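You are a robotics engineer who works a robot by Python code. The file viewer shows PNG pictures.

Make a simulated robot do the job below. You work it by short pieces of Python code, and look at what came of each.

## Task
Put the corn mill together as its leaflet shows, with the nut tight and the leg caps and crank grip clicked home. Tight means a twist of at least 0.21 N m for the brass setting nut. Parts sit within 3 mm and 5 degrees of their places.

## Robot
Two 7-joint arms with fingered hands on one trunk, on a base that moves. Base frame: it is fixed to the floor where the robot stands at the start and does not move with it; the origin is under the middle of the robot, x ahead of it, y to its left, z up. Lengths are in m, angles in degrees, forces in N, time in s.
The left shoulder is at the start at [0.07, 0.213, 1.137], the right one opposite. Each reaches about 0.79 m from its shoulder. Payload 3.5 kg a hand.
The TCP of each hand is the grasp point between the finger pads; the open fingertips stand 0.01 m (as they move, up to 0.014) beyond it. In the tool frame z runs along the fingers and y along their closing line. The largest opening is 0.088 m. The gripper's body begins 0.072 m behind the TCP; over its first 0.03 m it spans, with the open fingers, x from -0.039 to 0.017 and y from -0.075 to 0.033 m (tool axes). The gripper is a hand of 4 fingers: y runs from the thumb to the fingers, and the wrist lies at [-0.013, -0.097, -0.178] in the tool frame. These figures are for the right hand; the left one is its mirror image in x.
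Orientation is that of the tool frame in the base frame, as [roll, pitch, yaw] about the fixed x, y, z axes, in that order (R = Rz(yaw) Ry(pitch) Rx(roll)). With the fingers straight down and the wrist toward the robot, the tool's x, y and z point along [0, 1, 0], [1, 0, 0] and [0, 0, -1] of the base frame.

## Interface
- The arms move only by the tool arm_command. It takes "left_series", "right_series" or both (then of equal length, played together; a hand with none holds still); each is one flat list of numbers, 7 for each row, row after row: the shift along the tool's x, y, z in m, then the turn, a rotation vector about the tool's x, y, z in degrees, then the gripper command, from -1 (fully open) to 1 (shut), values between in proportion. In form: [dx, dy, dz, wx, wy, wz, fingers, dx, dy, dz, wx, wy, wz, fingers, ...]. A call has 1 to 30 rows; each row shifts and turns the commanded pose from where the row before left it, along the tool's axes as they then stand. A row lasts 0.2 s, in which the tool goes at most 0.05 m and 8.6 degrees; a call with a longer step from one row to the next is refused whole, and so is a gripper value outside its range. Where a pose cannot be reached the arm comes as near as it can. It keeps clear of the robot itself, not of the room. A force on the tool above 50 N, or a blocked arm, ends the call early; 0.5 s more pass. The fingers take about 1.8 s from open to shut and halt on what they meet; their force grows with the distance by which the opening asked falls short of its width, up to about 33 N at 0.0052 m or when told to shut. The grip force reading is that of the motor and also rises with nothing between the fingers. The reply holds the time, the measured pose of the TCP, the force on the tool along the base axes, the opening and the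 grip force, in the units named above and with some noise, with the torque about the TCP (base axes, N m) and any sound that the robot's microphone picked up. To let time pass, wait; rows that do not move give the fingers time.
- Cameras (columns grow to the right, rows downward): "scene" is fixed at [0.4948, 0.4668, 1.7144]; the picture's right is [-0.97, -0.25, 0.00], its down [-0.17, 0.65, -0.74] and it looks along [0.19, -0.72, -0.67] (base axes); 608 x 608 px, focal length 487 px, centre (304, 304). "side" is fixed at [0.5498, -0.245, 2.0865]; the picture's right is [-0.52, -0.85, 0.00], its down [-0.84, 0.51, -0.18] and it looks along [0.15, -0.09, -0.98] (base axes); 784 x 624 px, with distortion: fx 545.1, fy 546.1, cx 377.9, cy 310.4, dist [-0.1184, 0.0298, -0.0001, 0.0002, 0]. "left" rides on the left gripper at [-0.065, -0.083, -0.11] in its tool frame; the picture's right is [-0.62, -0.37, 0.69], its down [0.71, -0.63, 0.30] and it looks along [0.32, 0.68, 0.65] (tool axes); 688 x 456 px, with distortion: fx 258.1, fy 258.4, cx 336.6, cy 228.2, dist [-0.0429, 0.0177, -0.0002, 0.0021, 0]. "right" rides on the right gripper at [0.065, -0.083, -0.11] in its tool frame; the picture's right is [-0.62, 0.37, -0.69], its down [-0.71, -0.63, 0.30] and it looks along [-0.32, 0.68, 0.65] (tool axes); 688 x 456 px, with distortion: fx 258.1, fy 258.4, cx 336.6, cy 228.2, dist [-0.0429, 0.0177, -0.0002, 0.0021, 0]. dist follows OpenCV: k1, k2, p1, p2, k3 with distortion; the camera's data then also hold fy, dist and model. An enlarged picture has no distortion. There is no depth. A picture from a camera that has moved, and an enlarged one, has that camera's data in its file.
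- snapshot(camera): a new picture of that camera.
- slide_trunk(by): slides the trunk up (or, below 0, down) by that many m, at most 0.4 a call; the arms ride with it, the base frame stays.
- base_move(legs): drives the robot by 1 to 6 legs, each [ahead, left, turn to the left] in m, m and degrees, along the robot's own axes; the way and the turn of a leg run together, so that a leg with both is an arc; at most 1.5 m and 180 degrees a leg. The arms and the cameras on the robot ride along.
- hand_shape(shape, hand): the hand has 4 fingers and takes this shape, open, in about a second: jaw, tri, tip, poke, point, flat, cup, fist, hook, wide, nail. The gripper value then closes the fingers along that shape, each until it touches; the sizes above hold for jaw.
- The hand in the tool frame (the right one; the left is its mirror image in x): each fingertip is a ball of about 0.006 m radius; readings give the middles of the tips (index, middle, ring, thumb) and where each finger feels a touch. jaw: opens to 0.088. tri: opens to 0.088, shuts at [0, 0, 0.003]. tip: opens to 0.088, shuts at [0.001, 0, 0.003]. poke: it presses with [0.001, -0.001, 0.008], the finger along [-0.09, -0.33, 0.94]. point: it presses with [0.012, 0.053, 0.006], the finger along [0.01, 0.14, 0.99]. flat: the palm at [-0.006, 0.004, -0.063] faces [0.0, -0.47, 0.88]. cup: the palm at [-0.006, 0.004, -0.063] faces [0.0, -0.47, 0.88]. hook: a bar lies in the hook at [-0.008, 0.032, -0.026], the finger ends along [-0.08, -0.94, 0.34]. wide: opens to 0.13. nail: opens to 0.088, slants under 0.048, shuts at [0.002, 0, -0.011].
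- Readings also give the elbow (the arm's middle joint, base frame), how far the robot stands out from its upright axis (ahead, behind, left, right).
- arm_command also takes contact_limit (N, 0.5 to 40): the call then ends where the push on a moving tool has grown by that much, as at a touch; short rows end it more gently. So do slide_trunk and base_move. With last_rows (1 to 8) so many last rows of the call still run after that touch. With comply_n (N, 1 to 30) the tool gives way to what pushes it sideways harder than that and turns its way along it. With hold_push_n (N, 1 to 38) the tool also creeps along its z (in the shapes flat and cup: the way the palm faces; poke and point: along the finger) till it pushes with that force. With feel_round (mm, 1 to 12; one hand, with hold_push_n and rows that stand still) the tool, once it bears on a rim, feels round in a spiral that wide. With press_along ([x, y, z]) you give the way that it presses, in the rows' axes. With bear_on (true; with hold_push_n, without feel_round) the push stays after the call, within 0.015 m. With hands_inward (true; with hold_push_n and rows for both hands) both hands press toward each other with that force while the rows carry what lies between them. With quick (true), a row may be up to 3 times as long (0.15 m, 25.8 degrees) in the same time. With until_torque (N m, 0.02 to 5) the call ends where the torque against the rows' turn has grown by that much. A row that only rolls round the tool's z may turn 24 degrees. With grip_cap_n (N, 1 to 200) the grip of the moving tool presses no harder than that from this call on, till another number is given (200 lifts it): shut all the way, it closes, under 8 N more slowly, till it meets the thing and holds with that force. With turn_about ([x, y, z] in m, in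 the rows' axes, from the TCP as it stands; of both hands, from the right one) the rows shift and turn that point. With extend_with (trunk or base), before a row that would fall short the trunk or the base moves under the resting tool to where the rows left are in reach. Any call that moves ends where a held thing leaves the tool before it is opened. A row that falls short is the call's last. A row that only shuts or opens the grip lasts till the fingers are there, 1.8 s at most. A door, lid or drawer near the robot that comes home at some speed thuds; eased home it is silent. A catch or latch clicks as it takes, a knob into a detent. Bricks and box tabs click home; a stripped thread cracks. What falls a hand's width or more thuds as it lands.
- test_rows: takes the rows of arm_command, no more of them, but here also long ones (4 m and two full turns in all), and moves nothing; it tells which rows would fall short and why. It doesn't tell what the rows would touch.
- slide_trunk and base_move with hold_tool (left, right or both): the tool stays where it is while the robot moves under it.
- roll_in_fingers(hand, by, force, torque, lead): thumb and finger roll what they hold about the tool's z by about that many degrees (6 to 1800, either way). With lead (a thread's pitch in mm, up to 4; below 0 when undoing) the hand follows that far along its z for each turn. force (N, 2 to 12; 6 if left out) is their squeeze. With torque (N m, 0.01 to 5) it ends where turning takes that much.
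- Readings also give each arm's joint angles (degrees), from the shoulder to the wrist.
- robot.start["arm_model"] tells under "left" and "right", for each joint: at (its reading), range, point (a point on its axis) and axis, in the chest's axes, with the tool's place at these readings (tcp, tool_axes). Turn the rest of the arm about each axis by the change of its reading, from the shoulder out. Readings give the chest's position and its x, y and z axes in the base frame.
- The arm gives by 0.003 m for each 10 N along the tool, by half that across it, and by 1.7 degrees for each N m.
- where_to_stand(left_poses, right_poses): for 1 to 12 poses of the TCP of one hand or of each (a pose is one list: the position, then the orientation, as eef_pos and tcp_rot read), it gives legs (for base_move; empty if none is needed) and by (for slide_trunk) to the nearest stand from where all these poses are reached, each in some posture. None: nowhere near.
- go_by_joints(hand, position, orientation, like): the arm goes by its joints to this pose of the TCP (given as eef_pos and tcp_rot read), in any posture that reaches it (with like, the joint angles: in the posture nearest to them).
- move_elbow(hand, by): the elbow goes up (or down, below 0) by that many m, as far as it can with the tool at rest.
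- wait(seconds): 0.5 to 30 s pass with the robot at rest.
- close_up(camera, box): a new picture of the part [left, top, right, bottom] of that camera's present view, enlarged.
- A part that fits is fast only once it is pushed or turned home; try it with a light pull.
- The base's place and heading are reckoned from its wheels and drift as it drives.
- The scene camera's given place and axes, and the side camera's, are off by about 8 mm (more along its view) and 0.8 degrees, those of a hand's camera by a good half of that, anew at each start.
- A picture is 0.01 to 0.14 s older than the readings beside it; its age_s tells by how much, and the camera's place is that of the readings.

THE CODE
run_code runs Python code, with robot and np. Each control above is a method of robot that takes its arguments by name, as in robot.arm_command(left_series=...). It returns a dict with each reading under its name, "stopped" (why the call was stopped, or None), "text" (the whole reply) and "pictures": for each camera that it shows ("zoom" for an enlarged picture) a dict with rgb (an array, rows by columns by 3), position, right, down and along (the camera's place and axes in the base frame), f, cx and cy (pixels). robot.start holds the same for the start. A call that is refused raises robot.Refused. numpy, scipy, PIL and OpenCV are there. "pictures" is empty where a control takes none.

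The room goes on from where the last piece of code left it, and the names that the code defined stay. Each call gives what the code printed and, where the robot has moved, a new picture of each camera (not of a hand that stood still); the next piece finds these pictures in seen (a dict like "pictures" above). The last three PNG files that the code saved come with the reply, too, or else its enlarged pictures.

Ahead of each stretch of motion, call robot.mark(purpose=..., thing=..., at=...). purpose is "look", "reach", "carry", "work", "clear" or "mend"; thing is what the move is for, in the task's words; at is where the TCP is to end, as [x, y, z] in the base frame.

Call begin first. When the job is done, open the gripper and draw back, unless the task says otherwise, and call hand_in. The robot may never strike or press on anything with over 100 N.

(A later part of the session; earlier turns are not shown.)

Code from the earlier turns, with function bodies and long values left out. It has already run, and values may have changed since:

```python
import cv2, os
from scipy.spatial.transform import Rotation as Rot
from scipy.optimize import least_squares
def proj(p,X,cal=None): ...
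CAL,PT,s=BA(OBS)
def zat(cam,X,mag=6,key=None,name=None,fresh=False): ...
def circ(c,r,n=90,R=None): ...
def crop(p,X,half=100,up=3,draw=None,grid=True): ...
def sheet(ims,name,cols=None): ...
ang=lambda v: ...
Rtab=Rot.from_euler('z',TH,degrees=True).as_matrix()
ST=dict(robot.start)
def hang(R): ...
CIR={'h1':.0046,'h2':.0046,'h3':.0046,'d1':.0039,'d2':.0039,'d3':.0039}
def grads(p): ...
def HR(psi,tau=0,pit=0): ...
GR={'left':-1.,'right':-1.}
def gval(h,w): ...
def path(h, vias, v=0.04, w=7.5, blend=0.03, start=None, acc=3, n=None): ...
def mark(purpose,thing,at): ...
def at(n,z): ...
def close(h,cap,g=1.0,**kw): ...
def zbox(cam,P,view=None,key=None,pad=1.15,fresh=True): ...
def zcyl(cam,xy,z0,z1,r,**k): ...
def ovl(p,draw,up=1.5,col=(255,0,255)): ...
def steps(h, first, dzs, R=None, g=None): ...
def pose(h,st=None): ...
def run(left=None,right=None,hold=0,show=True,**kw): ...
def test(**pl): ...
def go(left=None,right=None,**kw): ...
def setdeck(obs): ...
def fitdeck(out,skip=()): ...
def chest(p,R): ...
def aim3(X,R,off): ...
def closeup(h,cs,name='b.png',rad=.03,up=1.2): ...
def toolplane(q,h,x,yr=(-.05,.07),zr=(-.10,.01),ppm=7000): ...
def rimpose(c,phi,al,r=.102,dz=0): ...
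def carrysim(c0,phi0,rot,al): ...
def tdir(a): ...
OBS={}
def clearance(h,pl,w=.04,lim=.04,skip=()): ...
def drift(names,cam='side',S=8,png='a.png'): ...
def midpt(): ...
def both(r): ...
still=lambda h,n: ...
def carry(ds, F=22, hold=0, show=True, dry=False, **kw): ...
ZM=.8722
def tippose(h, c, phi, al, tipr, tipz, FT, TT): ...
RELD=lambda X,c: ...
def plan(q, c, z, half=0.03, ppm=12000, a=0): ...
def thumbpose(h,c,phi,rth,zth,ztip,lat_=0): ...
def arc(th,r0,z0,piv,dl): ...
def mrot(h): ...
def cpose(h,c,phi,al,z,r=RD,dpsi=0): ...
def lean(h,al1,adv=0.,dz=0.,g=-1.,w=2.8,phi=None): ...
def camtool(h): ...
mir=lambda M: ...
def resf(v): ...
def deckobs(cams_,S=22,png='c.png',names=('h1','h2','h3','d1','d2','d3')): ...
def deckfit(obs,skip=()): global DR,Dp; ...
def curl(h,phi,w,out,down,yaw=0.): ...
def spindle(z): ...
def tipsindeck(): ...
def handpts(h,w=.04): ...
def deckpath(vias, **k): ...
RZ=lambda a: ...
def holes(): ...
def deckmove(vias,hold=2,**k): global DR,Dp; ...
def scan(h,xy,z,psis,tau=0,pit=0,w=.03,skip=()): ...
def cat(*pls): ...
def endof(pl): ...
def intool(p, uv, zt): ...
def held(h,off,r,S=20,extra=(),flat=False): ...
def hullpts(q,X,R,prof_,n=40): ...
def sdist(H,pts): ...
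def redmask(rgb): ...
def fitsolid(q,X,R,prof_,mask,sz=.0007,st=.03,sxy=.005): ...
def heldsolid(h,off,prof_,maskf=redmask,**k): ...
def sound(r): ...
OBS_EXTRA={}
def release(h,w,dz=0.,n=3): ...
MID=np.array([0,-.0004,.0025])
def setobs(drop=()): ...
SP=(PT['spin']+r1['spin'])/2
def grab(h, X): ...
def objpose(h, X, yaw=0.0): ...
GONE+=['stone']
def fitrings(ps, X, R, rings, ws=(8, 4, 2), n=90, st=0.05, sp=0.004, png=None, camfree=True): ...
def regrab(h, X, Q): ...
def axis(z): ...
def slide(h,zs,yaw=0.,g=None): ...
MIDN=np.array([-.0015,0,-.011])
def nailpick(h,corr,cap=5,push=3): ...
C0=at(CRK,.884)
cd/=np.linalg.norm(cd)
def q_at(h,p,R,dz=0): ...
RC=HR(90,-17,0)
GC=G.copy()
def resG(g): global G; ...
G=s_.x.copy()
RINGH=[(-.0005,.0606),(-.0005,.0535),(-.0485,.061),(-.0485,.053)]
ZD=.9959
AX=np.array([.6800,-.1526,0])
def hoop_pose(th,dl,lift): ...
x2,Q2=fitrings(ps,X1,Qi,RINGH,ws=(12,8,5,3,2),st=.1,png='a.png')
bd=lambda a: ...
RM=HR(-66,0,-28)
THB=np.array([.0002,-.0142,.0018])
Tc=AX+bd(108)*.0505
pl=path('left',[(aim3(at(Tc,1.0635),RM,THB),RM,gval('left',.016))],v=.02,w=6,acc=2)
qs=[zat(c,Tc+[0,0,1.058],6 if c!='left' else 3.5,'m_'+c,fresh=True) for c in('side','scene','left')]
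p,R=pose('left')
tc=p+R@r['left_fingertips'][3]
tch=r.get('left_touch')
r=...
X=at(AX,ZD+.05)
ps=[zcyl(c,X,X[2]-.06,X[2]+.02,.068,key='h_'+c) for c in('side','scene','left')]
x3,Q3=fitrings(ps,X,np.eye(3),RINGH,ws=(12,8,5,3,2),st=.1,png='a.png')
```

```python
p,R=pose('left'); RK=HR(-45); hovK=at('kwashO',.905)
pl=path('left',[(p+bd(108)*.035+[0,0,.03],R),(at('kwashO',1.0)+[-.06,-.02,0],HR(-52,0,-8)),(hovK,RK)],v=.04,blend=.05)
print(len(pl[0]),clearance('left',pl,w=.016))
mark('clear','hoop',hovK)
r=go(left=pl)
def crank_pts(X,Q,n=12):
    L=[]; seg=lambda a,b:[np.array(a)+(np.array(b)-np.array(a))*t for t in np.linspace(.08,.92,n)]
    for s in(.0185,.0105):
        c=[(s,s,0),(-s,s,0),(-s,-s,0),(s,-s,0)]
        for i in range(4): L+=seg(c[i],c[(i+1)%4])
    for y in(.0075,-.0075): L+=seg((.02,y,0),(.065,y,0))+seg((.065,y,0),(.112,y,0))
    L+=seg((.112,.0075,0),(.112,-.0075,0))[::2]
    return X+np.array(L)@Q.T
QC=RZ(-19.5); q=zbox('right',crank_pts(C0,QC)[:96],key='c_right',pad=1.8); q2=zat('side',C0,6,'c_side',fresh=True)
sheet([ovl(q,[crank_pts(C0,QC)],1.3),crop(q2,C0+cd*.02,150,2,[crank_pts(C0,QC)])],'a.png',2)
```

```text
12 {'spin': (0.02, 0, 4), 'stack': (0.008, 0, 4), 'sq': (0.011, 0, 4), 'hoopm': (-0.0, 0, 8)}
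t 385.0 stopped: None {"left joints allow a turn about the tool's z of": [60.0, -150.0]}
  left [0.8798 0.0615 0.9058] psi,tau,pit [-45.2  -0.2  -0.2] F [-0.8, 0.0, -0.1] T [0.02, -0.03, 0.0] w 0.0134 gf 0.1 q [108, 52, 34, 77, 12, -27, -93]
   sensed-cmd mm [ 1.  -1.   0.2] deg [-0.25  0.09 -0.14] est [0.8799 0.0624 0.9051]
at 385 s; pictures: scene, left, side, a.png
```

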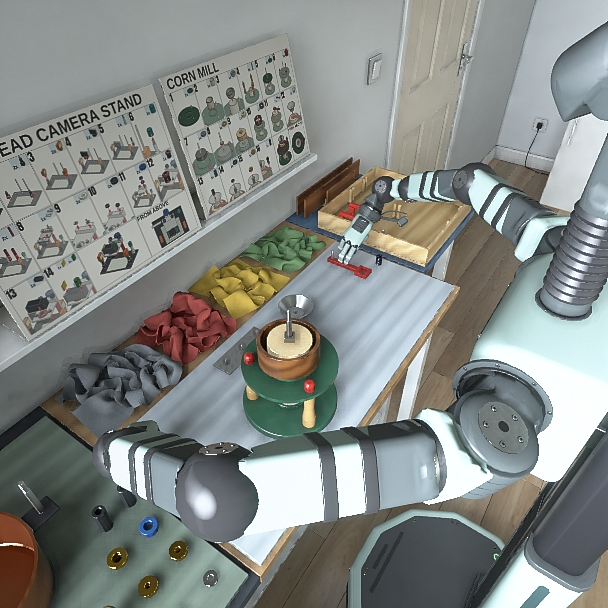

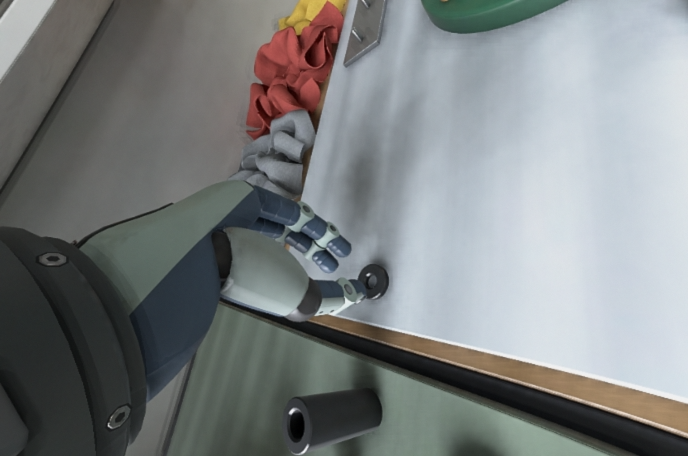

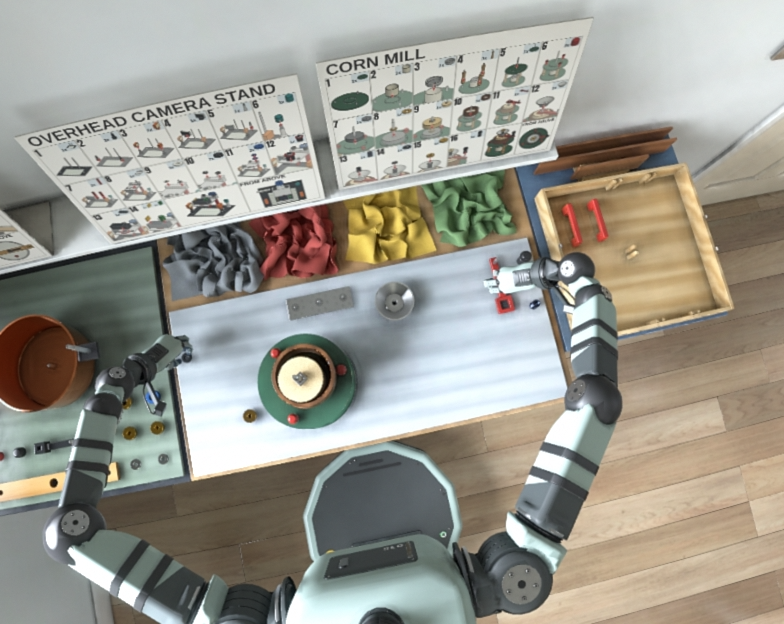

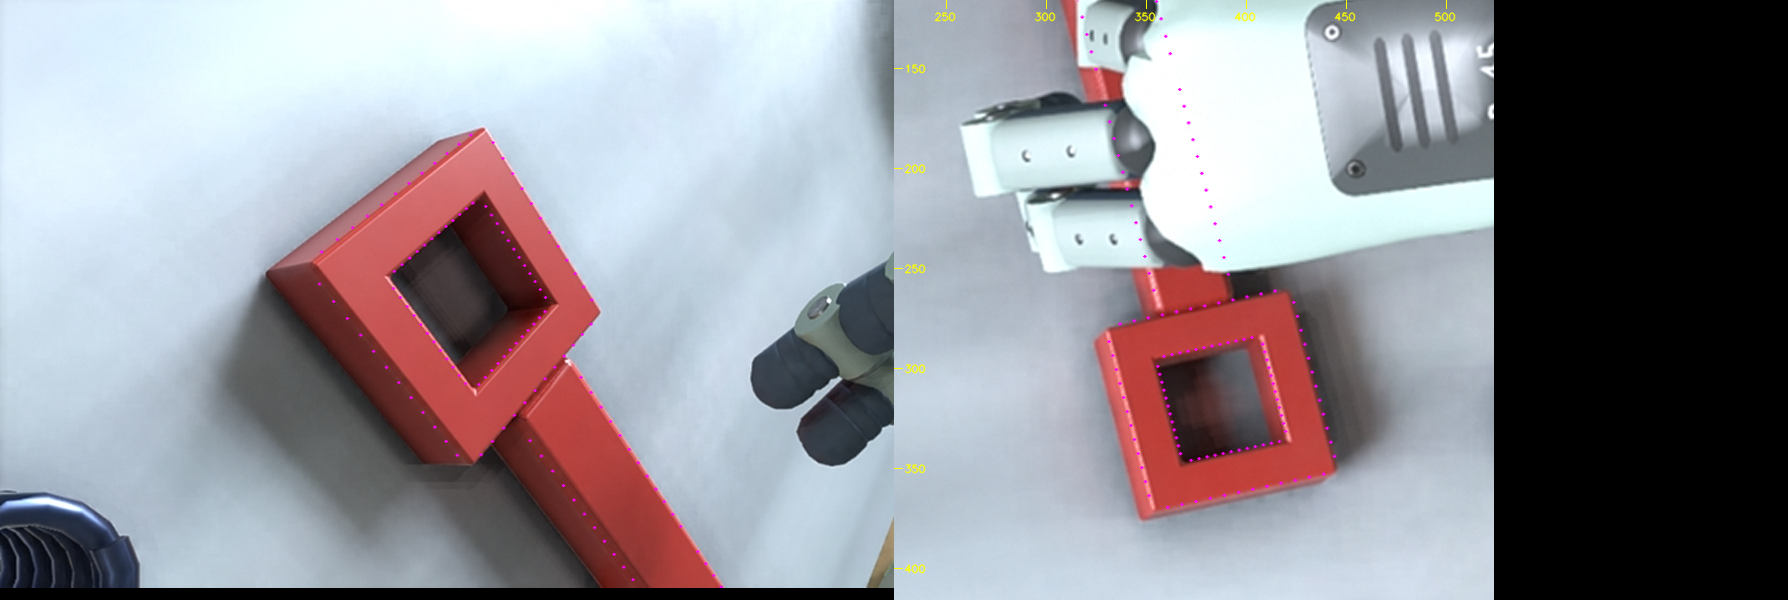

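```python
print(G, pose('left')[0], pose('right')[0], hang(pose('right')[1]), GR, ST.get('time'))
X=at(AX,ZD+.05); ps=[zcyl(c,X,X[2]-.06,X[2]+.02,.068,key='h_'+c) for c in('side','scene')]
x3,Q3=fitrings(ps,x2,Q2,RINGH,ws=(12,8,5,3,2),st=.1,png='a.png'); print('hoop',(x3-X)*1000,np.degrees(Q3[:2,2]),'bottom',(x3+Q3@[0,0,-.05]-at(AX,ZD))*1000)
print(robot.test_rows(right_series=[0,0,0,0,0,0,GR['right']])['text'])
```

```text
[ 0.0026 -0.0028 -0.0033] [0.8799 0.0624 0.9051] [ 0.6464 -0.6358  0.913 ] [ 90.02 -16.9   -0.08] {'left': 0.6363636363636364, 'right': 0.09090909090909083} None
hoop [ 4.4345 -7.5617  3.8834] [ 1.3837 -3.2312] bottom [ 3.227  -4.742   3.9776]
every row is in reach
right fingertips at the last pose, as now bent (base frame): [[0.649, -0.609, 0.908], [0.662, -0.614, 0.912], [0.65, -0.644, 0.963], [0.638, -0.66, 0.911]]
at 385 s; pictures: scene, side, a.png
```

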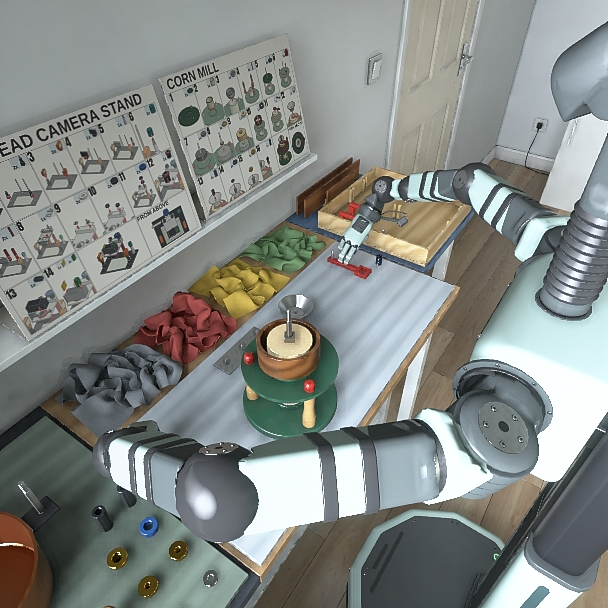

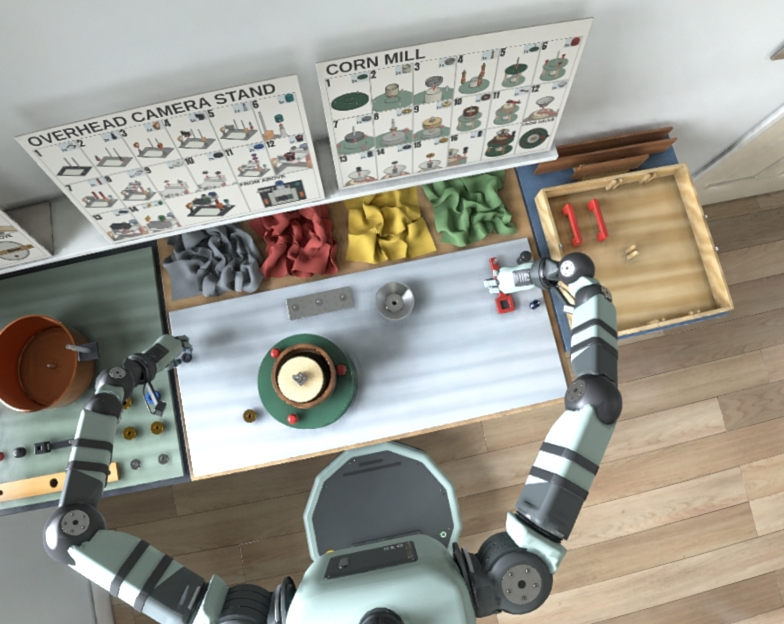

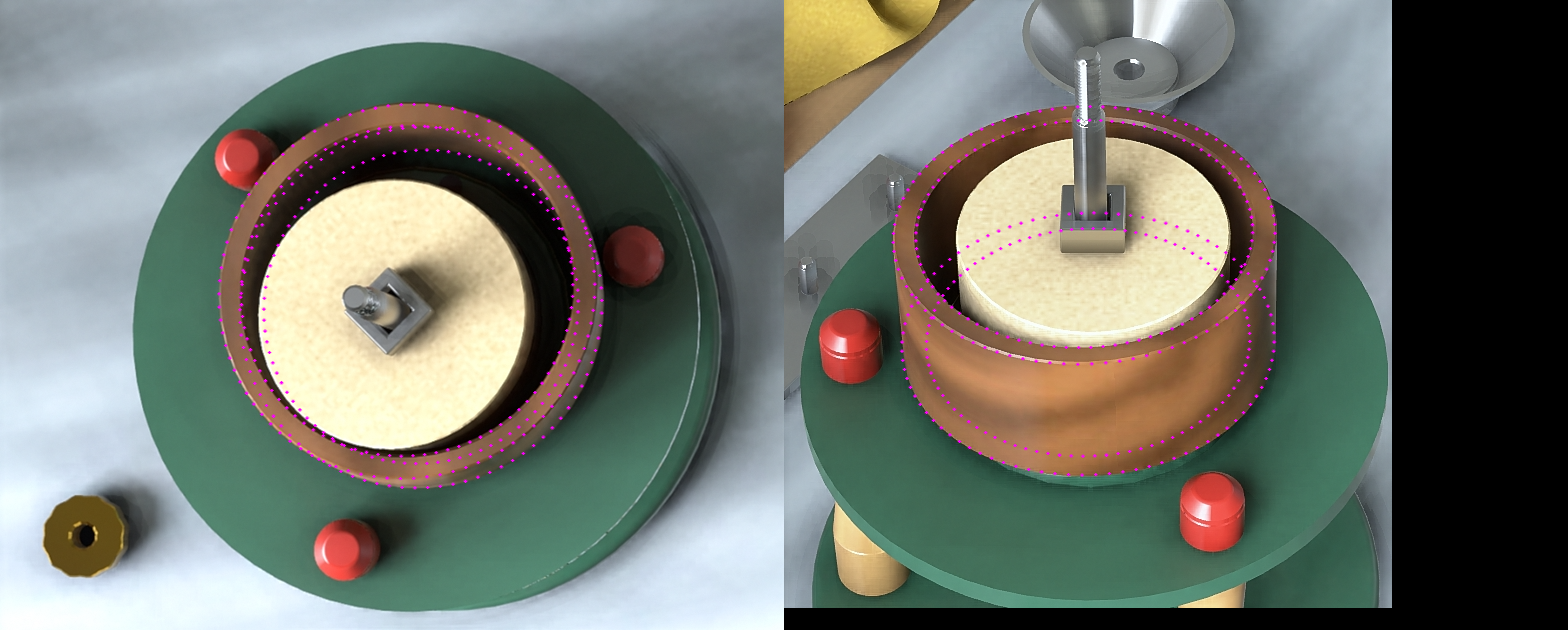

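```python
finC=aim3(at(GC,ZM+.0092),RC,MID)
mark('reach','crank',finC)
pl=path('right',[(finC,RC,gval('right',.029))],v=.005,acc=2)
r=go(right=pl,contact_limit=3)
p,R=pose('right'); print([ (p+R@t).round(4) for t in r['right_fingertips']])
q=zbox('right',crank_pts(C0,QC)[:144],key='c_right',pad=1.5)
sheet([ovl(q,[crank_pts(C0,QC),(p+np.array(r['right_fingertips'])[[0,1,3]]@R.T,(0,255,0))],1.6)],'a.png',1)
```

```text
t 386.8 stopped: None {'right_touch': [[0.0097, 0.0214, 0.0102], None, None, None], "right joints allow a turn about the tool's z of": [210.0, -20.0]}
  right [ 0.6455 -0.6353  0.8851] psi,tau,pit [ 90.16 -16.9   -0.19] F [0.5, -0.1, 0.2] T [0.0, 0.04, -0.01] w 0.0299 gf 0.1 q [88, 42, 24, 38, -32, -62, -108]
   sensed-cmd mm [0.1 0.2 1. ] deg [0.27 0.09 0.1 ] est [ 0.6459 -0.6354  0.8841]
[array([ 0.6474, -0.6147,  0.878 ]), array([ 0.66  , -0.6181,  0.8841]), array([ 0.6502, -0.6439,  0.9343]), array([ 0.6399, -0.6564,  0.8827])]
at 387 s; pictures: scene, right, side, a.png
```

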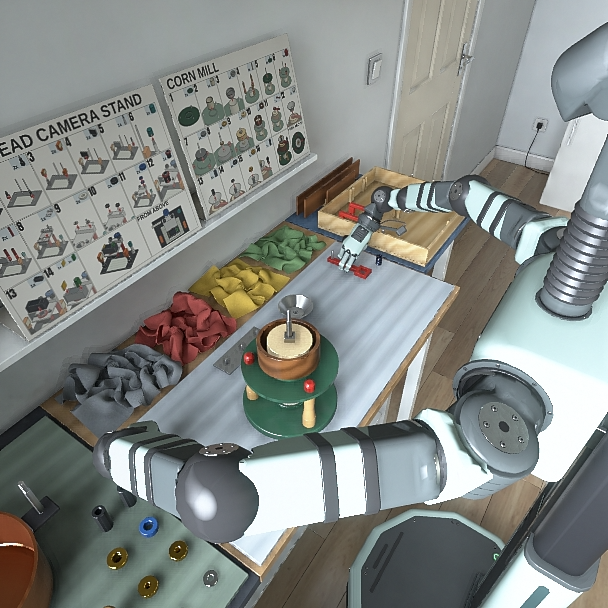

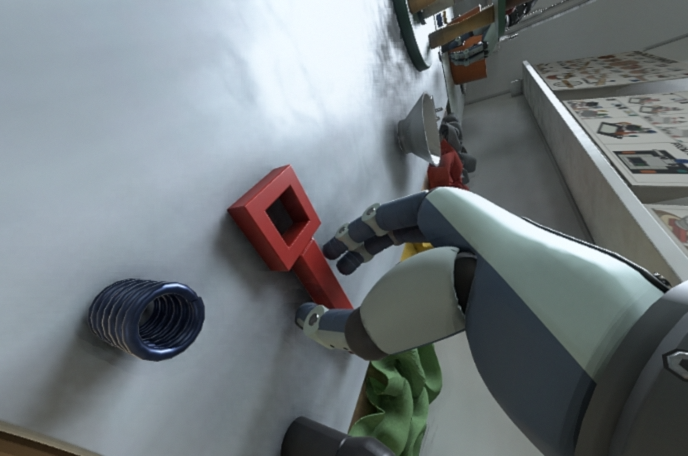

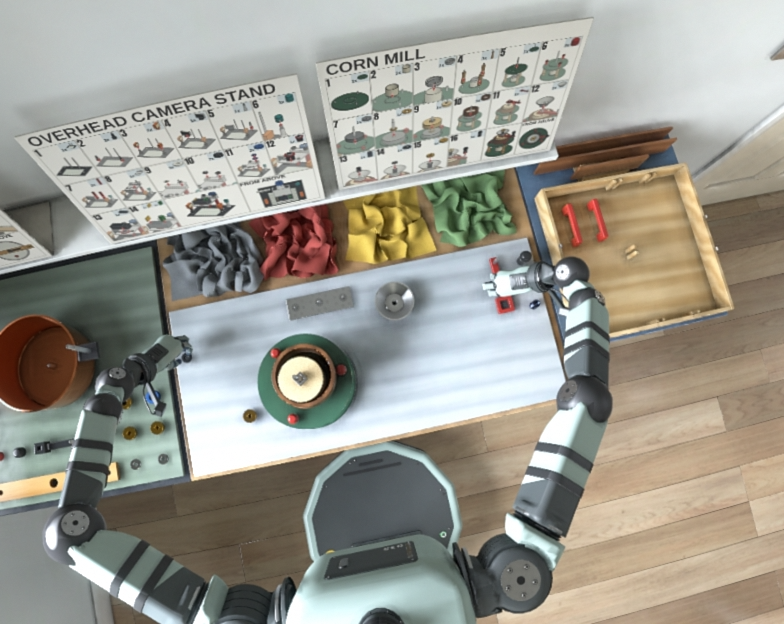

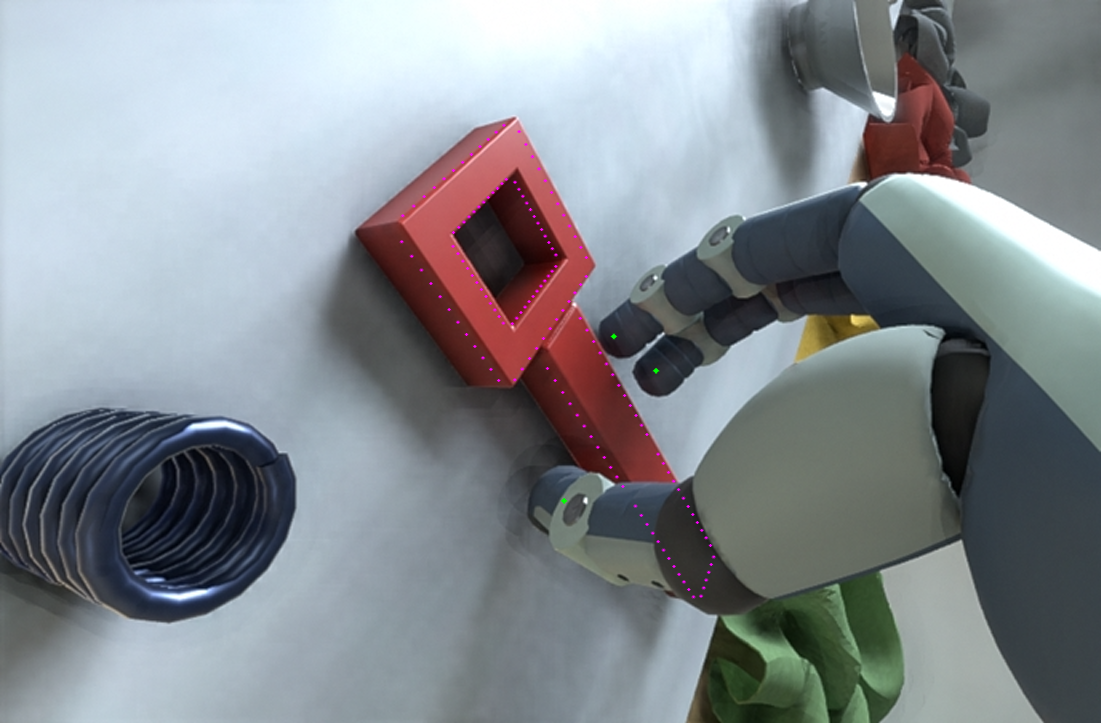

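```python
p,R=pose('right'); IDX=np.array([.0072,.02,.0036]); RC2=HR(90,-12,0)
P2=aim3(p+R@IDX+[0,0,.0003],RC2,IDX)
pl=path('right',[(P2,RC2,gval('right',.022))],v=.005,w=2.5,acc=1)
print(q_at('right',P2,RC2))
if test(right=pl):
    r=run(right=pl)
r=close('right',18); print(r.get('right_touch'))
p,R=pose('right'); print([ (p+R@t).round(4) for t in r['right_touch'] if t])
q=zbox('right',crank_pts(C0,QC)[:144],key='c_right',pad=1.5); q2=zat('side',C0,6,'c_side',fresh=True)
sheet([ovl(q,[crank_pts(C0,QC)],1.3),crop(q2,C0+cd*.04,200,1.6,[crank_pts(C0,QC)])],'a.png',2)
```

```text
[82, 38, 34, 25, -24, -73, -110]
t 387.7 stopped: None {'right_touch': [None, None, None, [0.0001, -0.0061, 0.0013]], "right joints allow a turn about the tool's z of": [200.0, -10.0]}
  right [ 0.6462 -0.6346  0.8842] psi,tau,pit [ 90.2 -12.1   0. ] F [0.2, -0.2, 0.5] T [0.0, -0.02, -0.03] w 0.0199 gf 0.0 q [84, 39, 31, 29, -26, -70, -108]
   sensed-cmd mm [ 0.6 -0.1 -0.3] deg [-0.07 -0.06  0.14] est [ 0.6465 -0.6356  0.8838]
t 389.0 stopped: None {'right_mean force': [0.38, 0.7, 0.04], 'right_touch': [[0.0056, 0.0077, 0.0026], [-0.0054, 0.0087, 0.0033], None, [0.0, -0.0081, 0.002]], "right joints allow a turn about the tool's z of": [200.0, -10.0]}
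  right [ 0.6463 -0.6344  0.8838] psi,tau,pit [ 90.18 -12.2    0.1 ] F [-0.2, 0.6, -0.2] T [0.02, 0.0, -0.02] w 0.0121 gf 18.6 q [84, 39, 31, 29, -26, -70, -108]
   tips [[0.0059, 0.0112, 0.0031], [-0.0065, 0.0111, 0.0031], [-0.021, -0.0066, -0.0503], [-0.0002, -0.0121, 0.0019]]
[[0.0056, 0.0077, 0.0026], [-0.0054, 0.0087, 0.0033], None, [0.0, -0.0081, 0.002]]
[array([ 0.6445, -0.6267,  0.8801]), array([ 0.6551, -0.6294,  0.8817]), array([ 0.6442, -0.6434,  0.8818])]
at 389 s; pictures: scene, right, side, a.png
```

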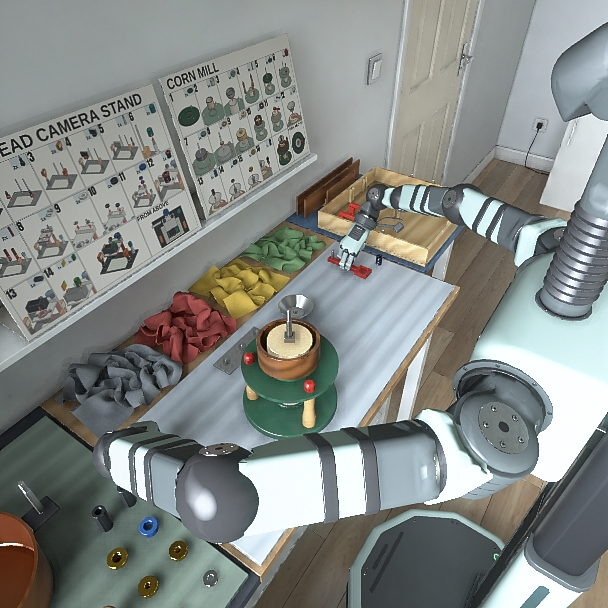

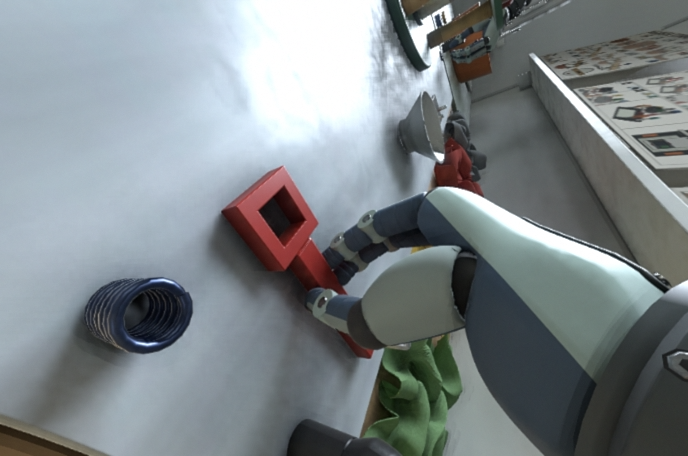

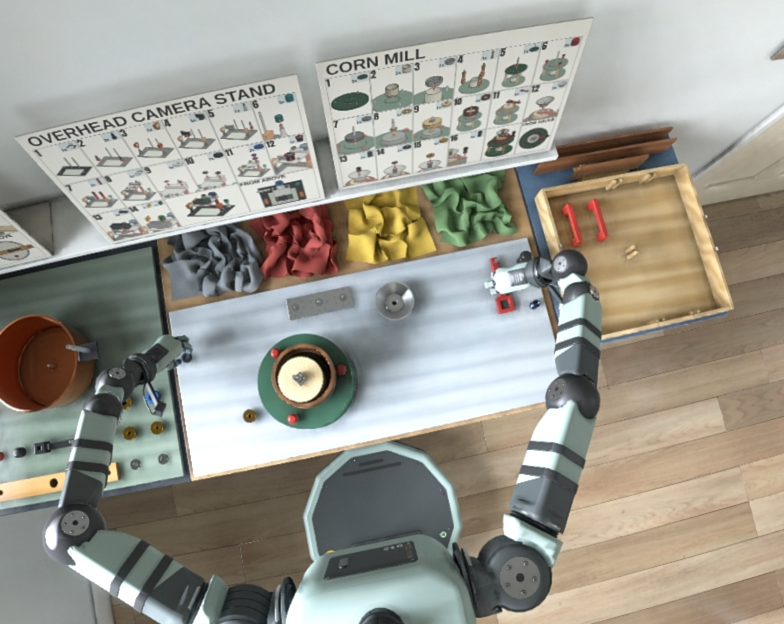

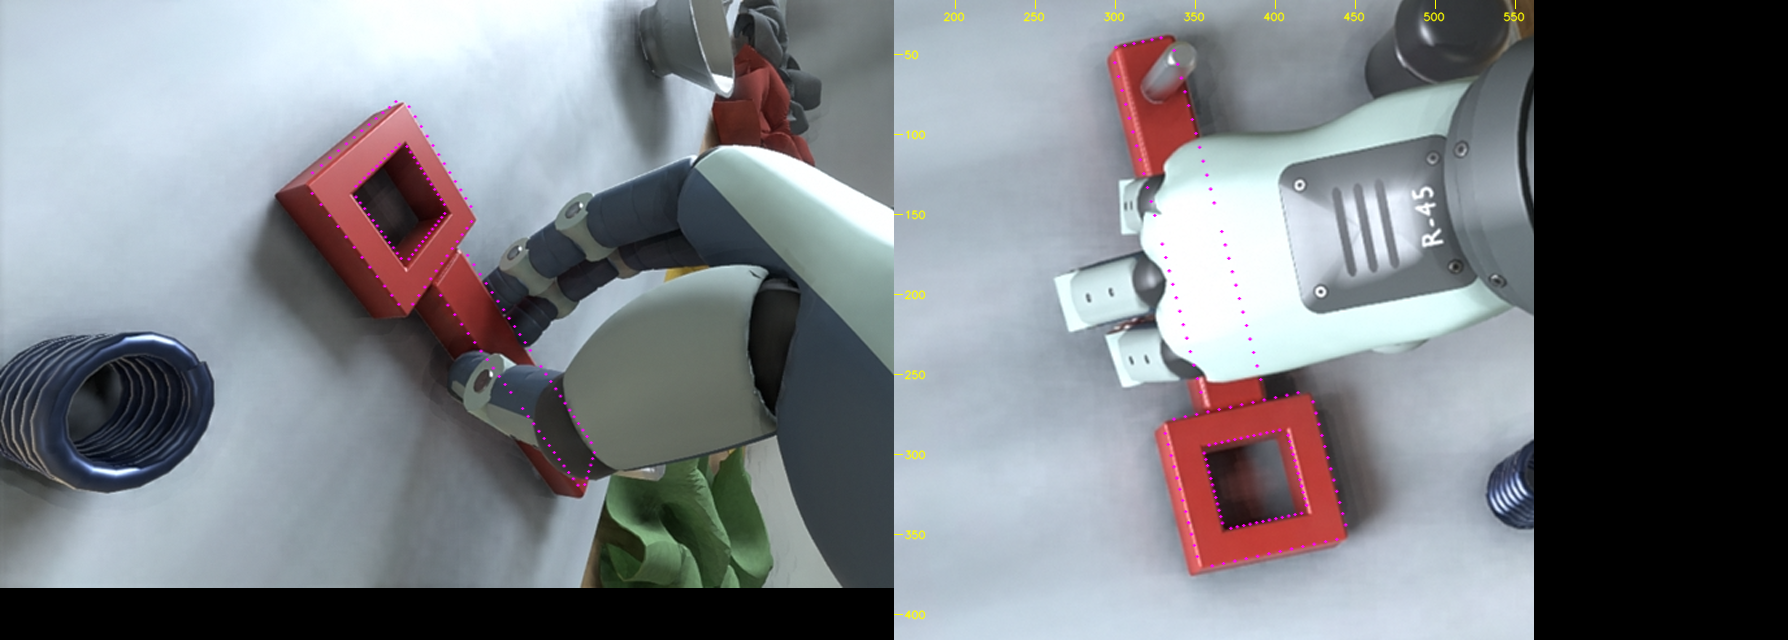

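```python
def fitsegs(ps,X,Q,segs,ws=(8,4,2),n=14,st=.05,sp=.004,png=None,fix=()):
    # pose of a part from straight edges (pairs of points in its own axes)
    Gr=[grads(p) for p in ps]; v=np.zeros(6+2*len(ps)); T=lambda v:(X+v[:3],Rot.from_rotvec(v[3:6]).as_matrix()@Q)
    A=np.array([np.array(a)+(np.array(b)-np.array(a))*t for a,b in segs for t in np.linspace(.12,.88,n)]); D=np.array([(np.array(b)-np.array(a))/np.linalg.norm(np.array(b)-np.array(a)) for a,b in segs for t in range(n)])
    hand=[p['cam'] in('left','right') for p in ps]
    def pr(v,i,P):
        x,Qq=T(v); return proj(ps[i],x+P@Qq.T)+(v[6+2*i:8+2*i] if hand[i] else 0)
    for w in ws:
        E=[]
        for i,p in enumerate(ps):
            gx,gy=Gr[i]; q=pr(v,i,A); t=pr(v,i,A+D*1e-4)-q; t/=np.linalg.norm(t,axis=1)[:,None]; nn=np.stack([t[:,1],-t[:,0]],1)
            s=np.arange(-w,w+.01,.25); P=(q[:,None]+s[None,:,None]*nn[:,None]).astype(np.float32); a=0; b=0
            for c in range(3):
                X_,Y_=cv2.remap(gx[c],P[...,0],P[...,1],cv2.INTER_LINEAR),cv2.remap(gy[c],P[...,0],P[...,1],cv2.INTER_LINEAR)
                a=a+(X_*nn[:,:1]+Y_*nn[:,1:])**2; b=b+(X_*t[:,:1]+Y_*t[:,1:])**2
            k=a.argmax(1); j=np.arange(len(A)); ok=(k>0)&(k<len(s)-1)&(a[j,k]>6*b[j,k])&(a[j,k]>np.median(a[j,k])*.1)
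            E.append((i,ok,q+s[k][:,None]*nn,nn))
        def res(u): return np.concatenate([.6*((pr(u,i,A)-e_)*nn).sum(1)[ok] for i,ok,e_,nn in E]+[u[:3]/sp,u[3:6]/st,u[6:]/3.])
        v=least_squares(res,v,loss='cauchy',f_scale=.7,x_scale=np.r_[[1e-3]*3,[.01]*3,[1]*(2*len(ps))]).x
    if png:
        ims=[]
        for i,p in enumerate(ps):
            im=p['rgb'].copy()
            for a in pr(v,i,A): cv2.circle(im,tuple(np.round(a*8).astype(int)),8,(0,255,255),-1,cv2.LINE_AA,3)
            ims.append(im)
        sheet(ims,png,2)
    return T(v)
sqr=lambda s,z:[([(s,s,z),(-s,s,z),(-s,-s,z),(s,-s,z)][i],[(s,s,z),(-s,s,z),(-s,-s,z),(s,-s,z)][(i+1)%4]) for i in range(4)]
SEGC=sqr(.0183,-.0003)+sqr(.0107,-.0003)+sqr(.0183,-.0117)+[((.02,y,z),(.112,y,z)) for y in(.0073,-.0073) for z in(-.0003,-.0117)]+[((.112,.0073,-.0003),(.112,-.0073,-.0003))]
def crankfit(X,Q,png='a.png',cams=('side','scene','right'),**k):
    pts=crank_pts(X,Q); ps=[zbox(c,pts if c!='right' else pts[:108],key='c_'+c,pad=1.25 if c!='right' else 1.6) for c in cams]
    x,Qq=fitsegs(ps,X,Q,SEGC,png=png,**k); print('crank',x.round(4),'d',((x-X)*1000).round(1),'heading',round(ang(Qq[:,0]),1),'tilt',np.degrees(Qq[:2,2]).round(2)); return x,Qq
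C1=C0+[0,0,.0002]; regrab('right',C1,QC); GONE.append('crank'); setobs(); OBS.pop('runner',None); OBS.pop('hoop',None)
# with this grab, objpose's yaw is the crank's heading in the base frame
PD=-58; stand=AX+bd(PD)*.096+[0,0,1.034]
mark('mend','hoop',objpose('right',AX+bd(PD)*.0795+[0,0,1.034],PD)[0])
p,R=pose('right')
r=go(right=steps('right',p+[0,0,.003],[-.006,-.011])); tch=r.get('right_touch')
if tch and tch[0] and tch[1] and tch[3]:
    pl=path('right',[objpose('right',C1+[0,.01,.075],-22),objpose('right',stand+bd(PD)*.07+[0,0,.012],PD),objpose('right',stand,PD)],v=.04,blend=.06)
    print(len(pl[0]),clearance('right',pl,w=.015))
    r=go(right=pl)
    xc,Qc=crankfit(stand,RZ(PD),ws=(12,8,4,2))
```

```text
t 390.0 stopped: None {'right_touch': [[0.0061, 0.0072, 0.0021], [-0.0064, 0.008, 0.0029], None, [0.0007, -0.008, 0.0017]], "right joints allow a turn about the tool's z of": [200.0, -10.0]}
  right [ 0.6456 -0.6343  0.903 ] psi,tau,pit [ 90.18 -12.1    0.1 ] F [0.8, 0.2, -1.0] T [0.01, 0.0, -0.04] w 0.012 gf 18.0 q [89, 40, 26, 34, -29, -69, -106]
   sensed-cmd mm [ 0.   0.6 -1.5] deg [-0.12 -0.02  0.05] est [ 0.6465 -0.6354  0.9033]
14 {}
t 393.8 stopped: None {'right_touch': [[0.0069, 0.0078, 0.0026], [-0.0081, 0.0082, 0.0033], None, [-0.0001, -0.0085, 0.0016]], "right joints allow a turn about the tool's z of": [60.0, -110.0]}
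  right [ 0.7534 -0.2734  1.0338] psi,tau,pit [ 51.54 -12.2   -0.2 ] F [0.6, -0.2, -2.3] T [-0.01, 0.04, -0.01] w 0.0121 gf 18.6 q [135, 0, 26, 99, 4, -3, -45]
   sensed-cmd mm [-2.5 -0.3 -0.2] deg [ 0.01 -0.23 -0.04] est [ 0.7548 -0.2737  1.0335]
crank [ 0.7298 -0.2325  1.0333] d [-1.1  1.5 -0.7] heading -59.3 tilt [-0.9   2.14]
at 394 s; pictures: scene, right, side, a.png
```

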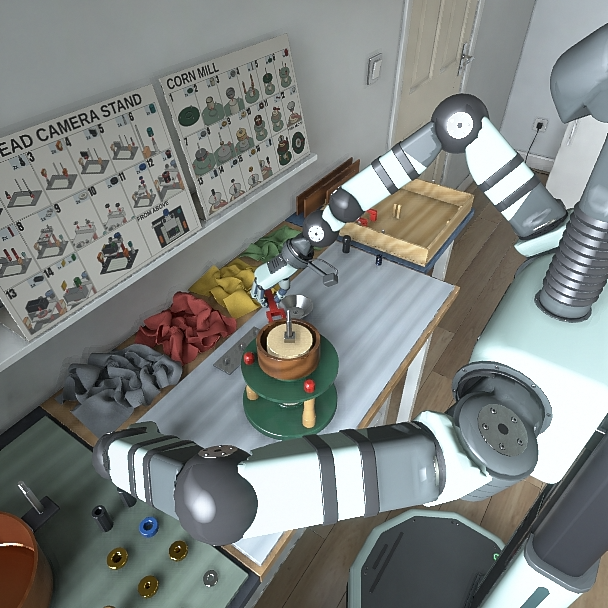

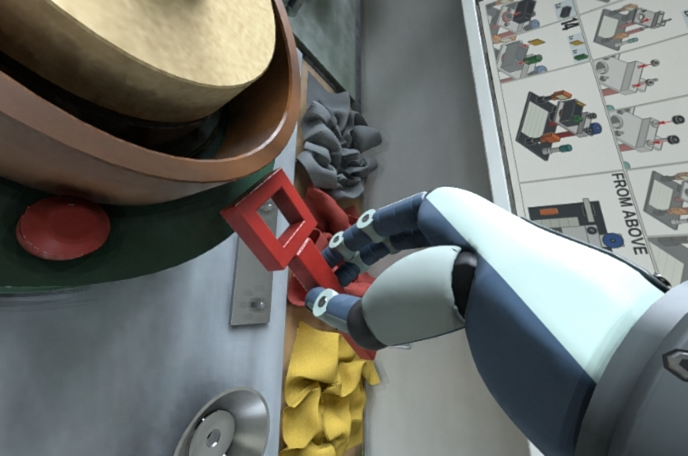

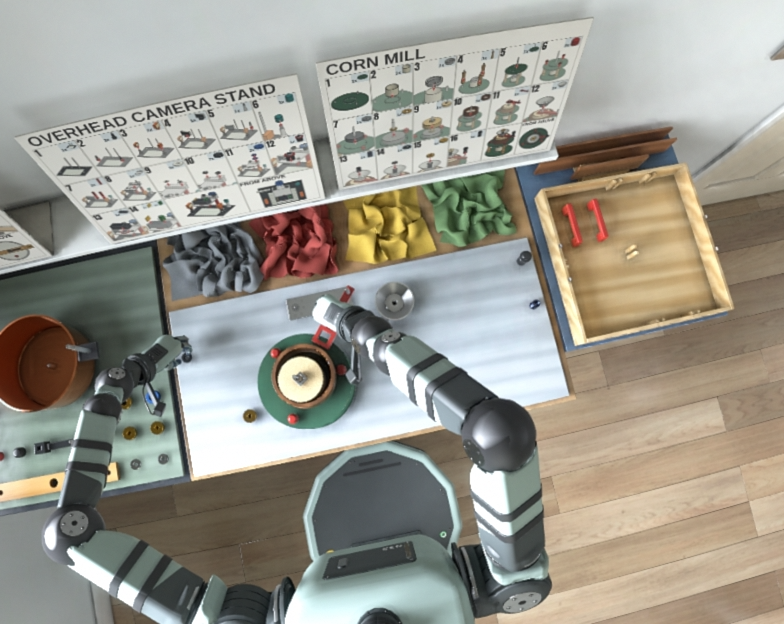

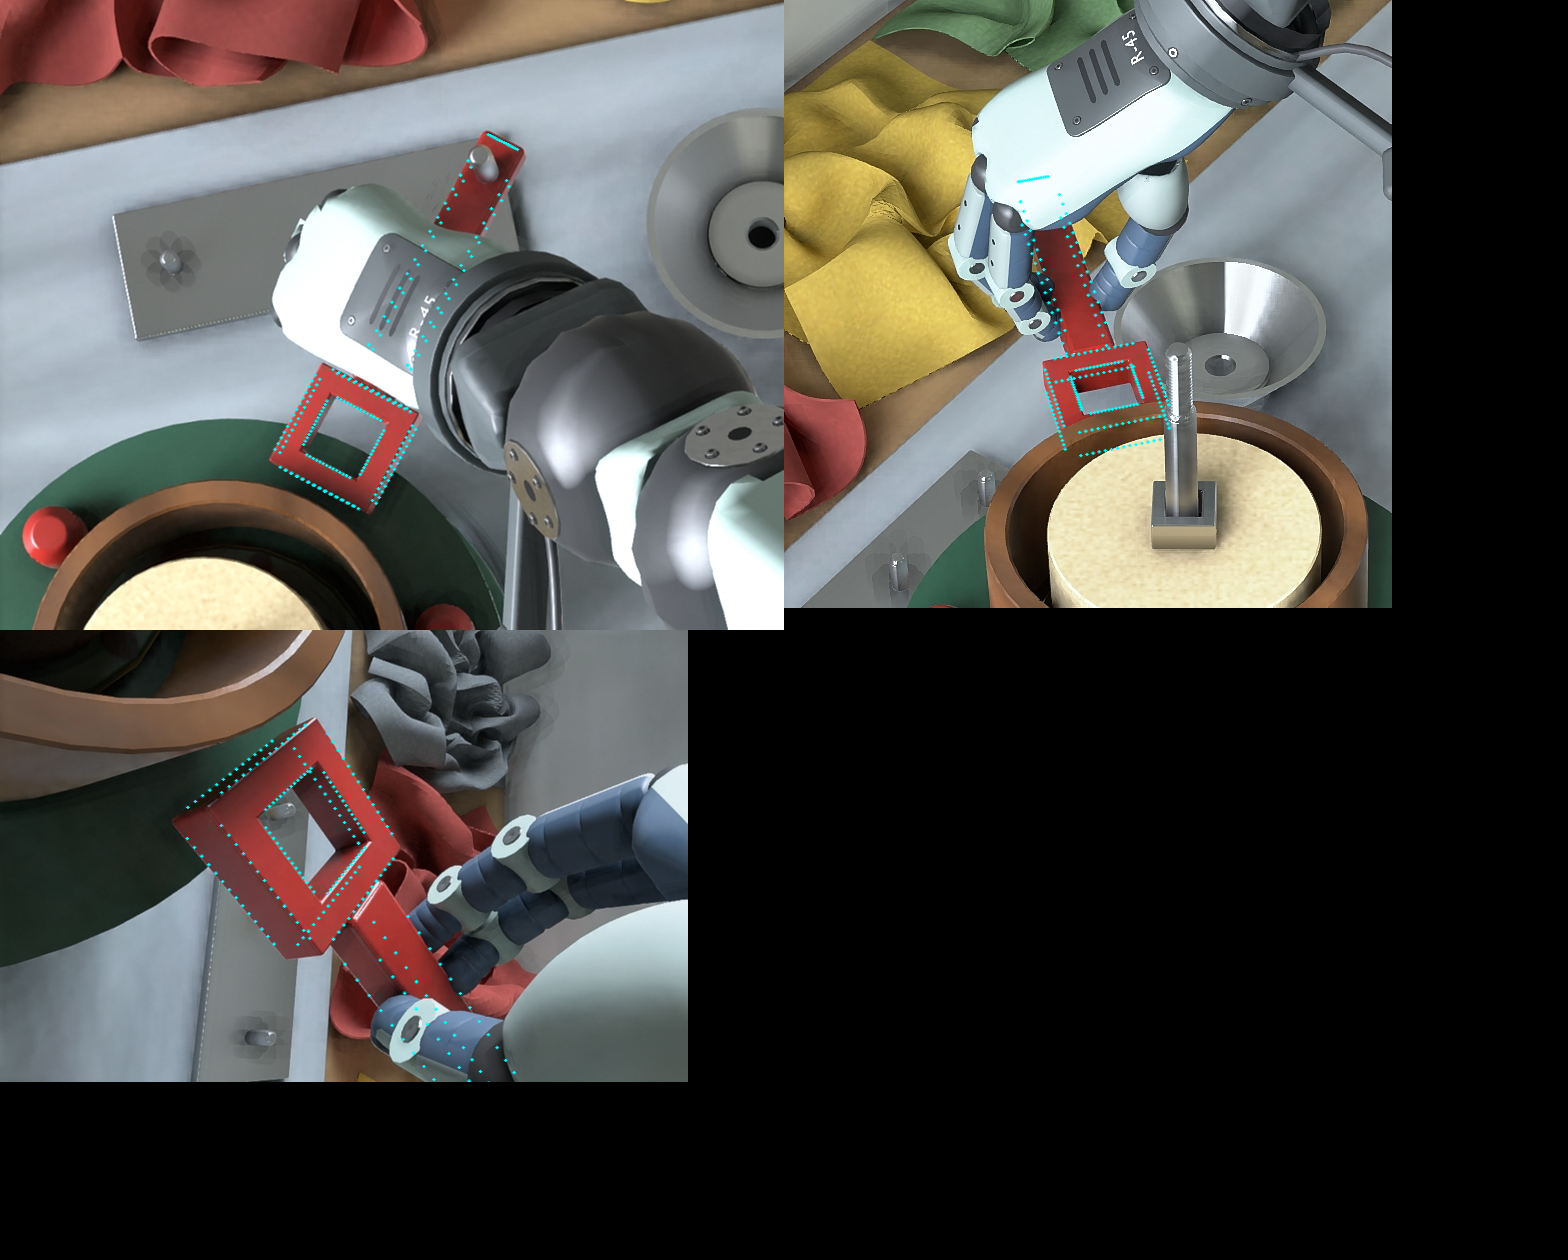

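```python
p,R=pose('right')
pl=([(p-bd(PD)*d_,R,GR['right']) for d_ in(.003,.006,.008,.010,.0115,.013,.014,.015)],(p,R))
r=go(right=pl,contact_limit=3)
X=at(AX,ZD+.05); ps=[zcyl(c,X,X[2]-.06,X[2]+.02,.068,key='h_'+c) for c in('side','scene')]
x3,Q3=fitrings(ps,X,np.eye(3),RINGH,ws=(12,8,5,3,2),st=.1,png='a.png'); print('hoop',(x3-X)*1000,np.degrees(Q3[:2,2]),'bottom',(x3+Q3@[0,0,-.05]-at(AX,ZD))*1000)
```

```text
t 395.8 stopped: None {'right_touch': [[0.0062, 0.0082, 0.0033], [-0.007, 0.0088, 0.0022], None, [-0.0002, -0.0087, 0.0027]], "right joints allow a turn about the tool's z of": [50.0, -120.0]}
  right [ 0.7472 -0.2617  1.0344] psi,tau,pit [ 51.54 -12.2   -0.2 ] F [0.5, -0.1, -2.6] T [0.0, 0.0, 0.04] w 0.0115 gf 17.7 q [136, -1, 27, 101, 4, -1, -43]
   sensed-cmd mm [ 0.3 -1.3  0.7] deg [-0.06 -0.16  0.01] est [ 0.7469 -0.2614  1.0337]
hoop [-0.5321  0.0379  0.4201] [-0.6615  0.1327] bottom [ 0.0452 -0.0779  0.4236]
at 396 s; pictures: scene, right, side, a.png
```

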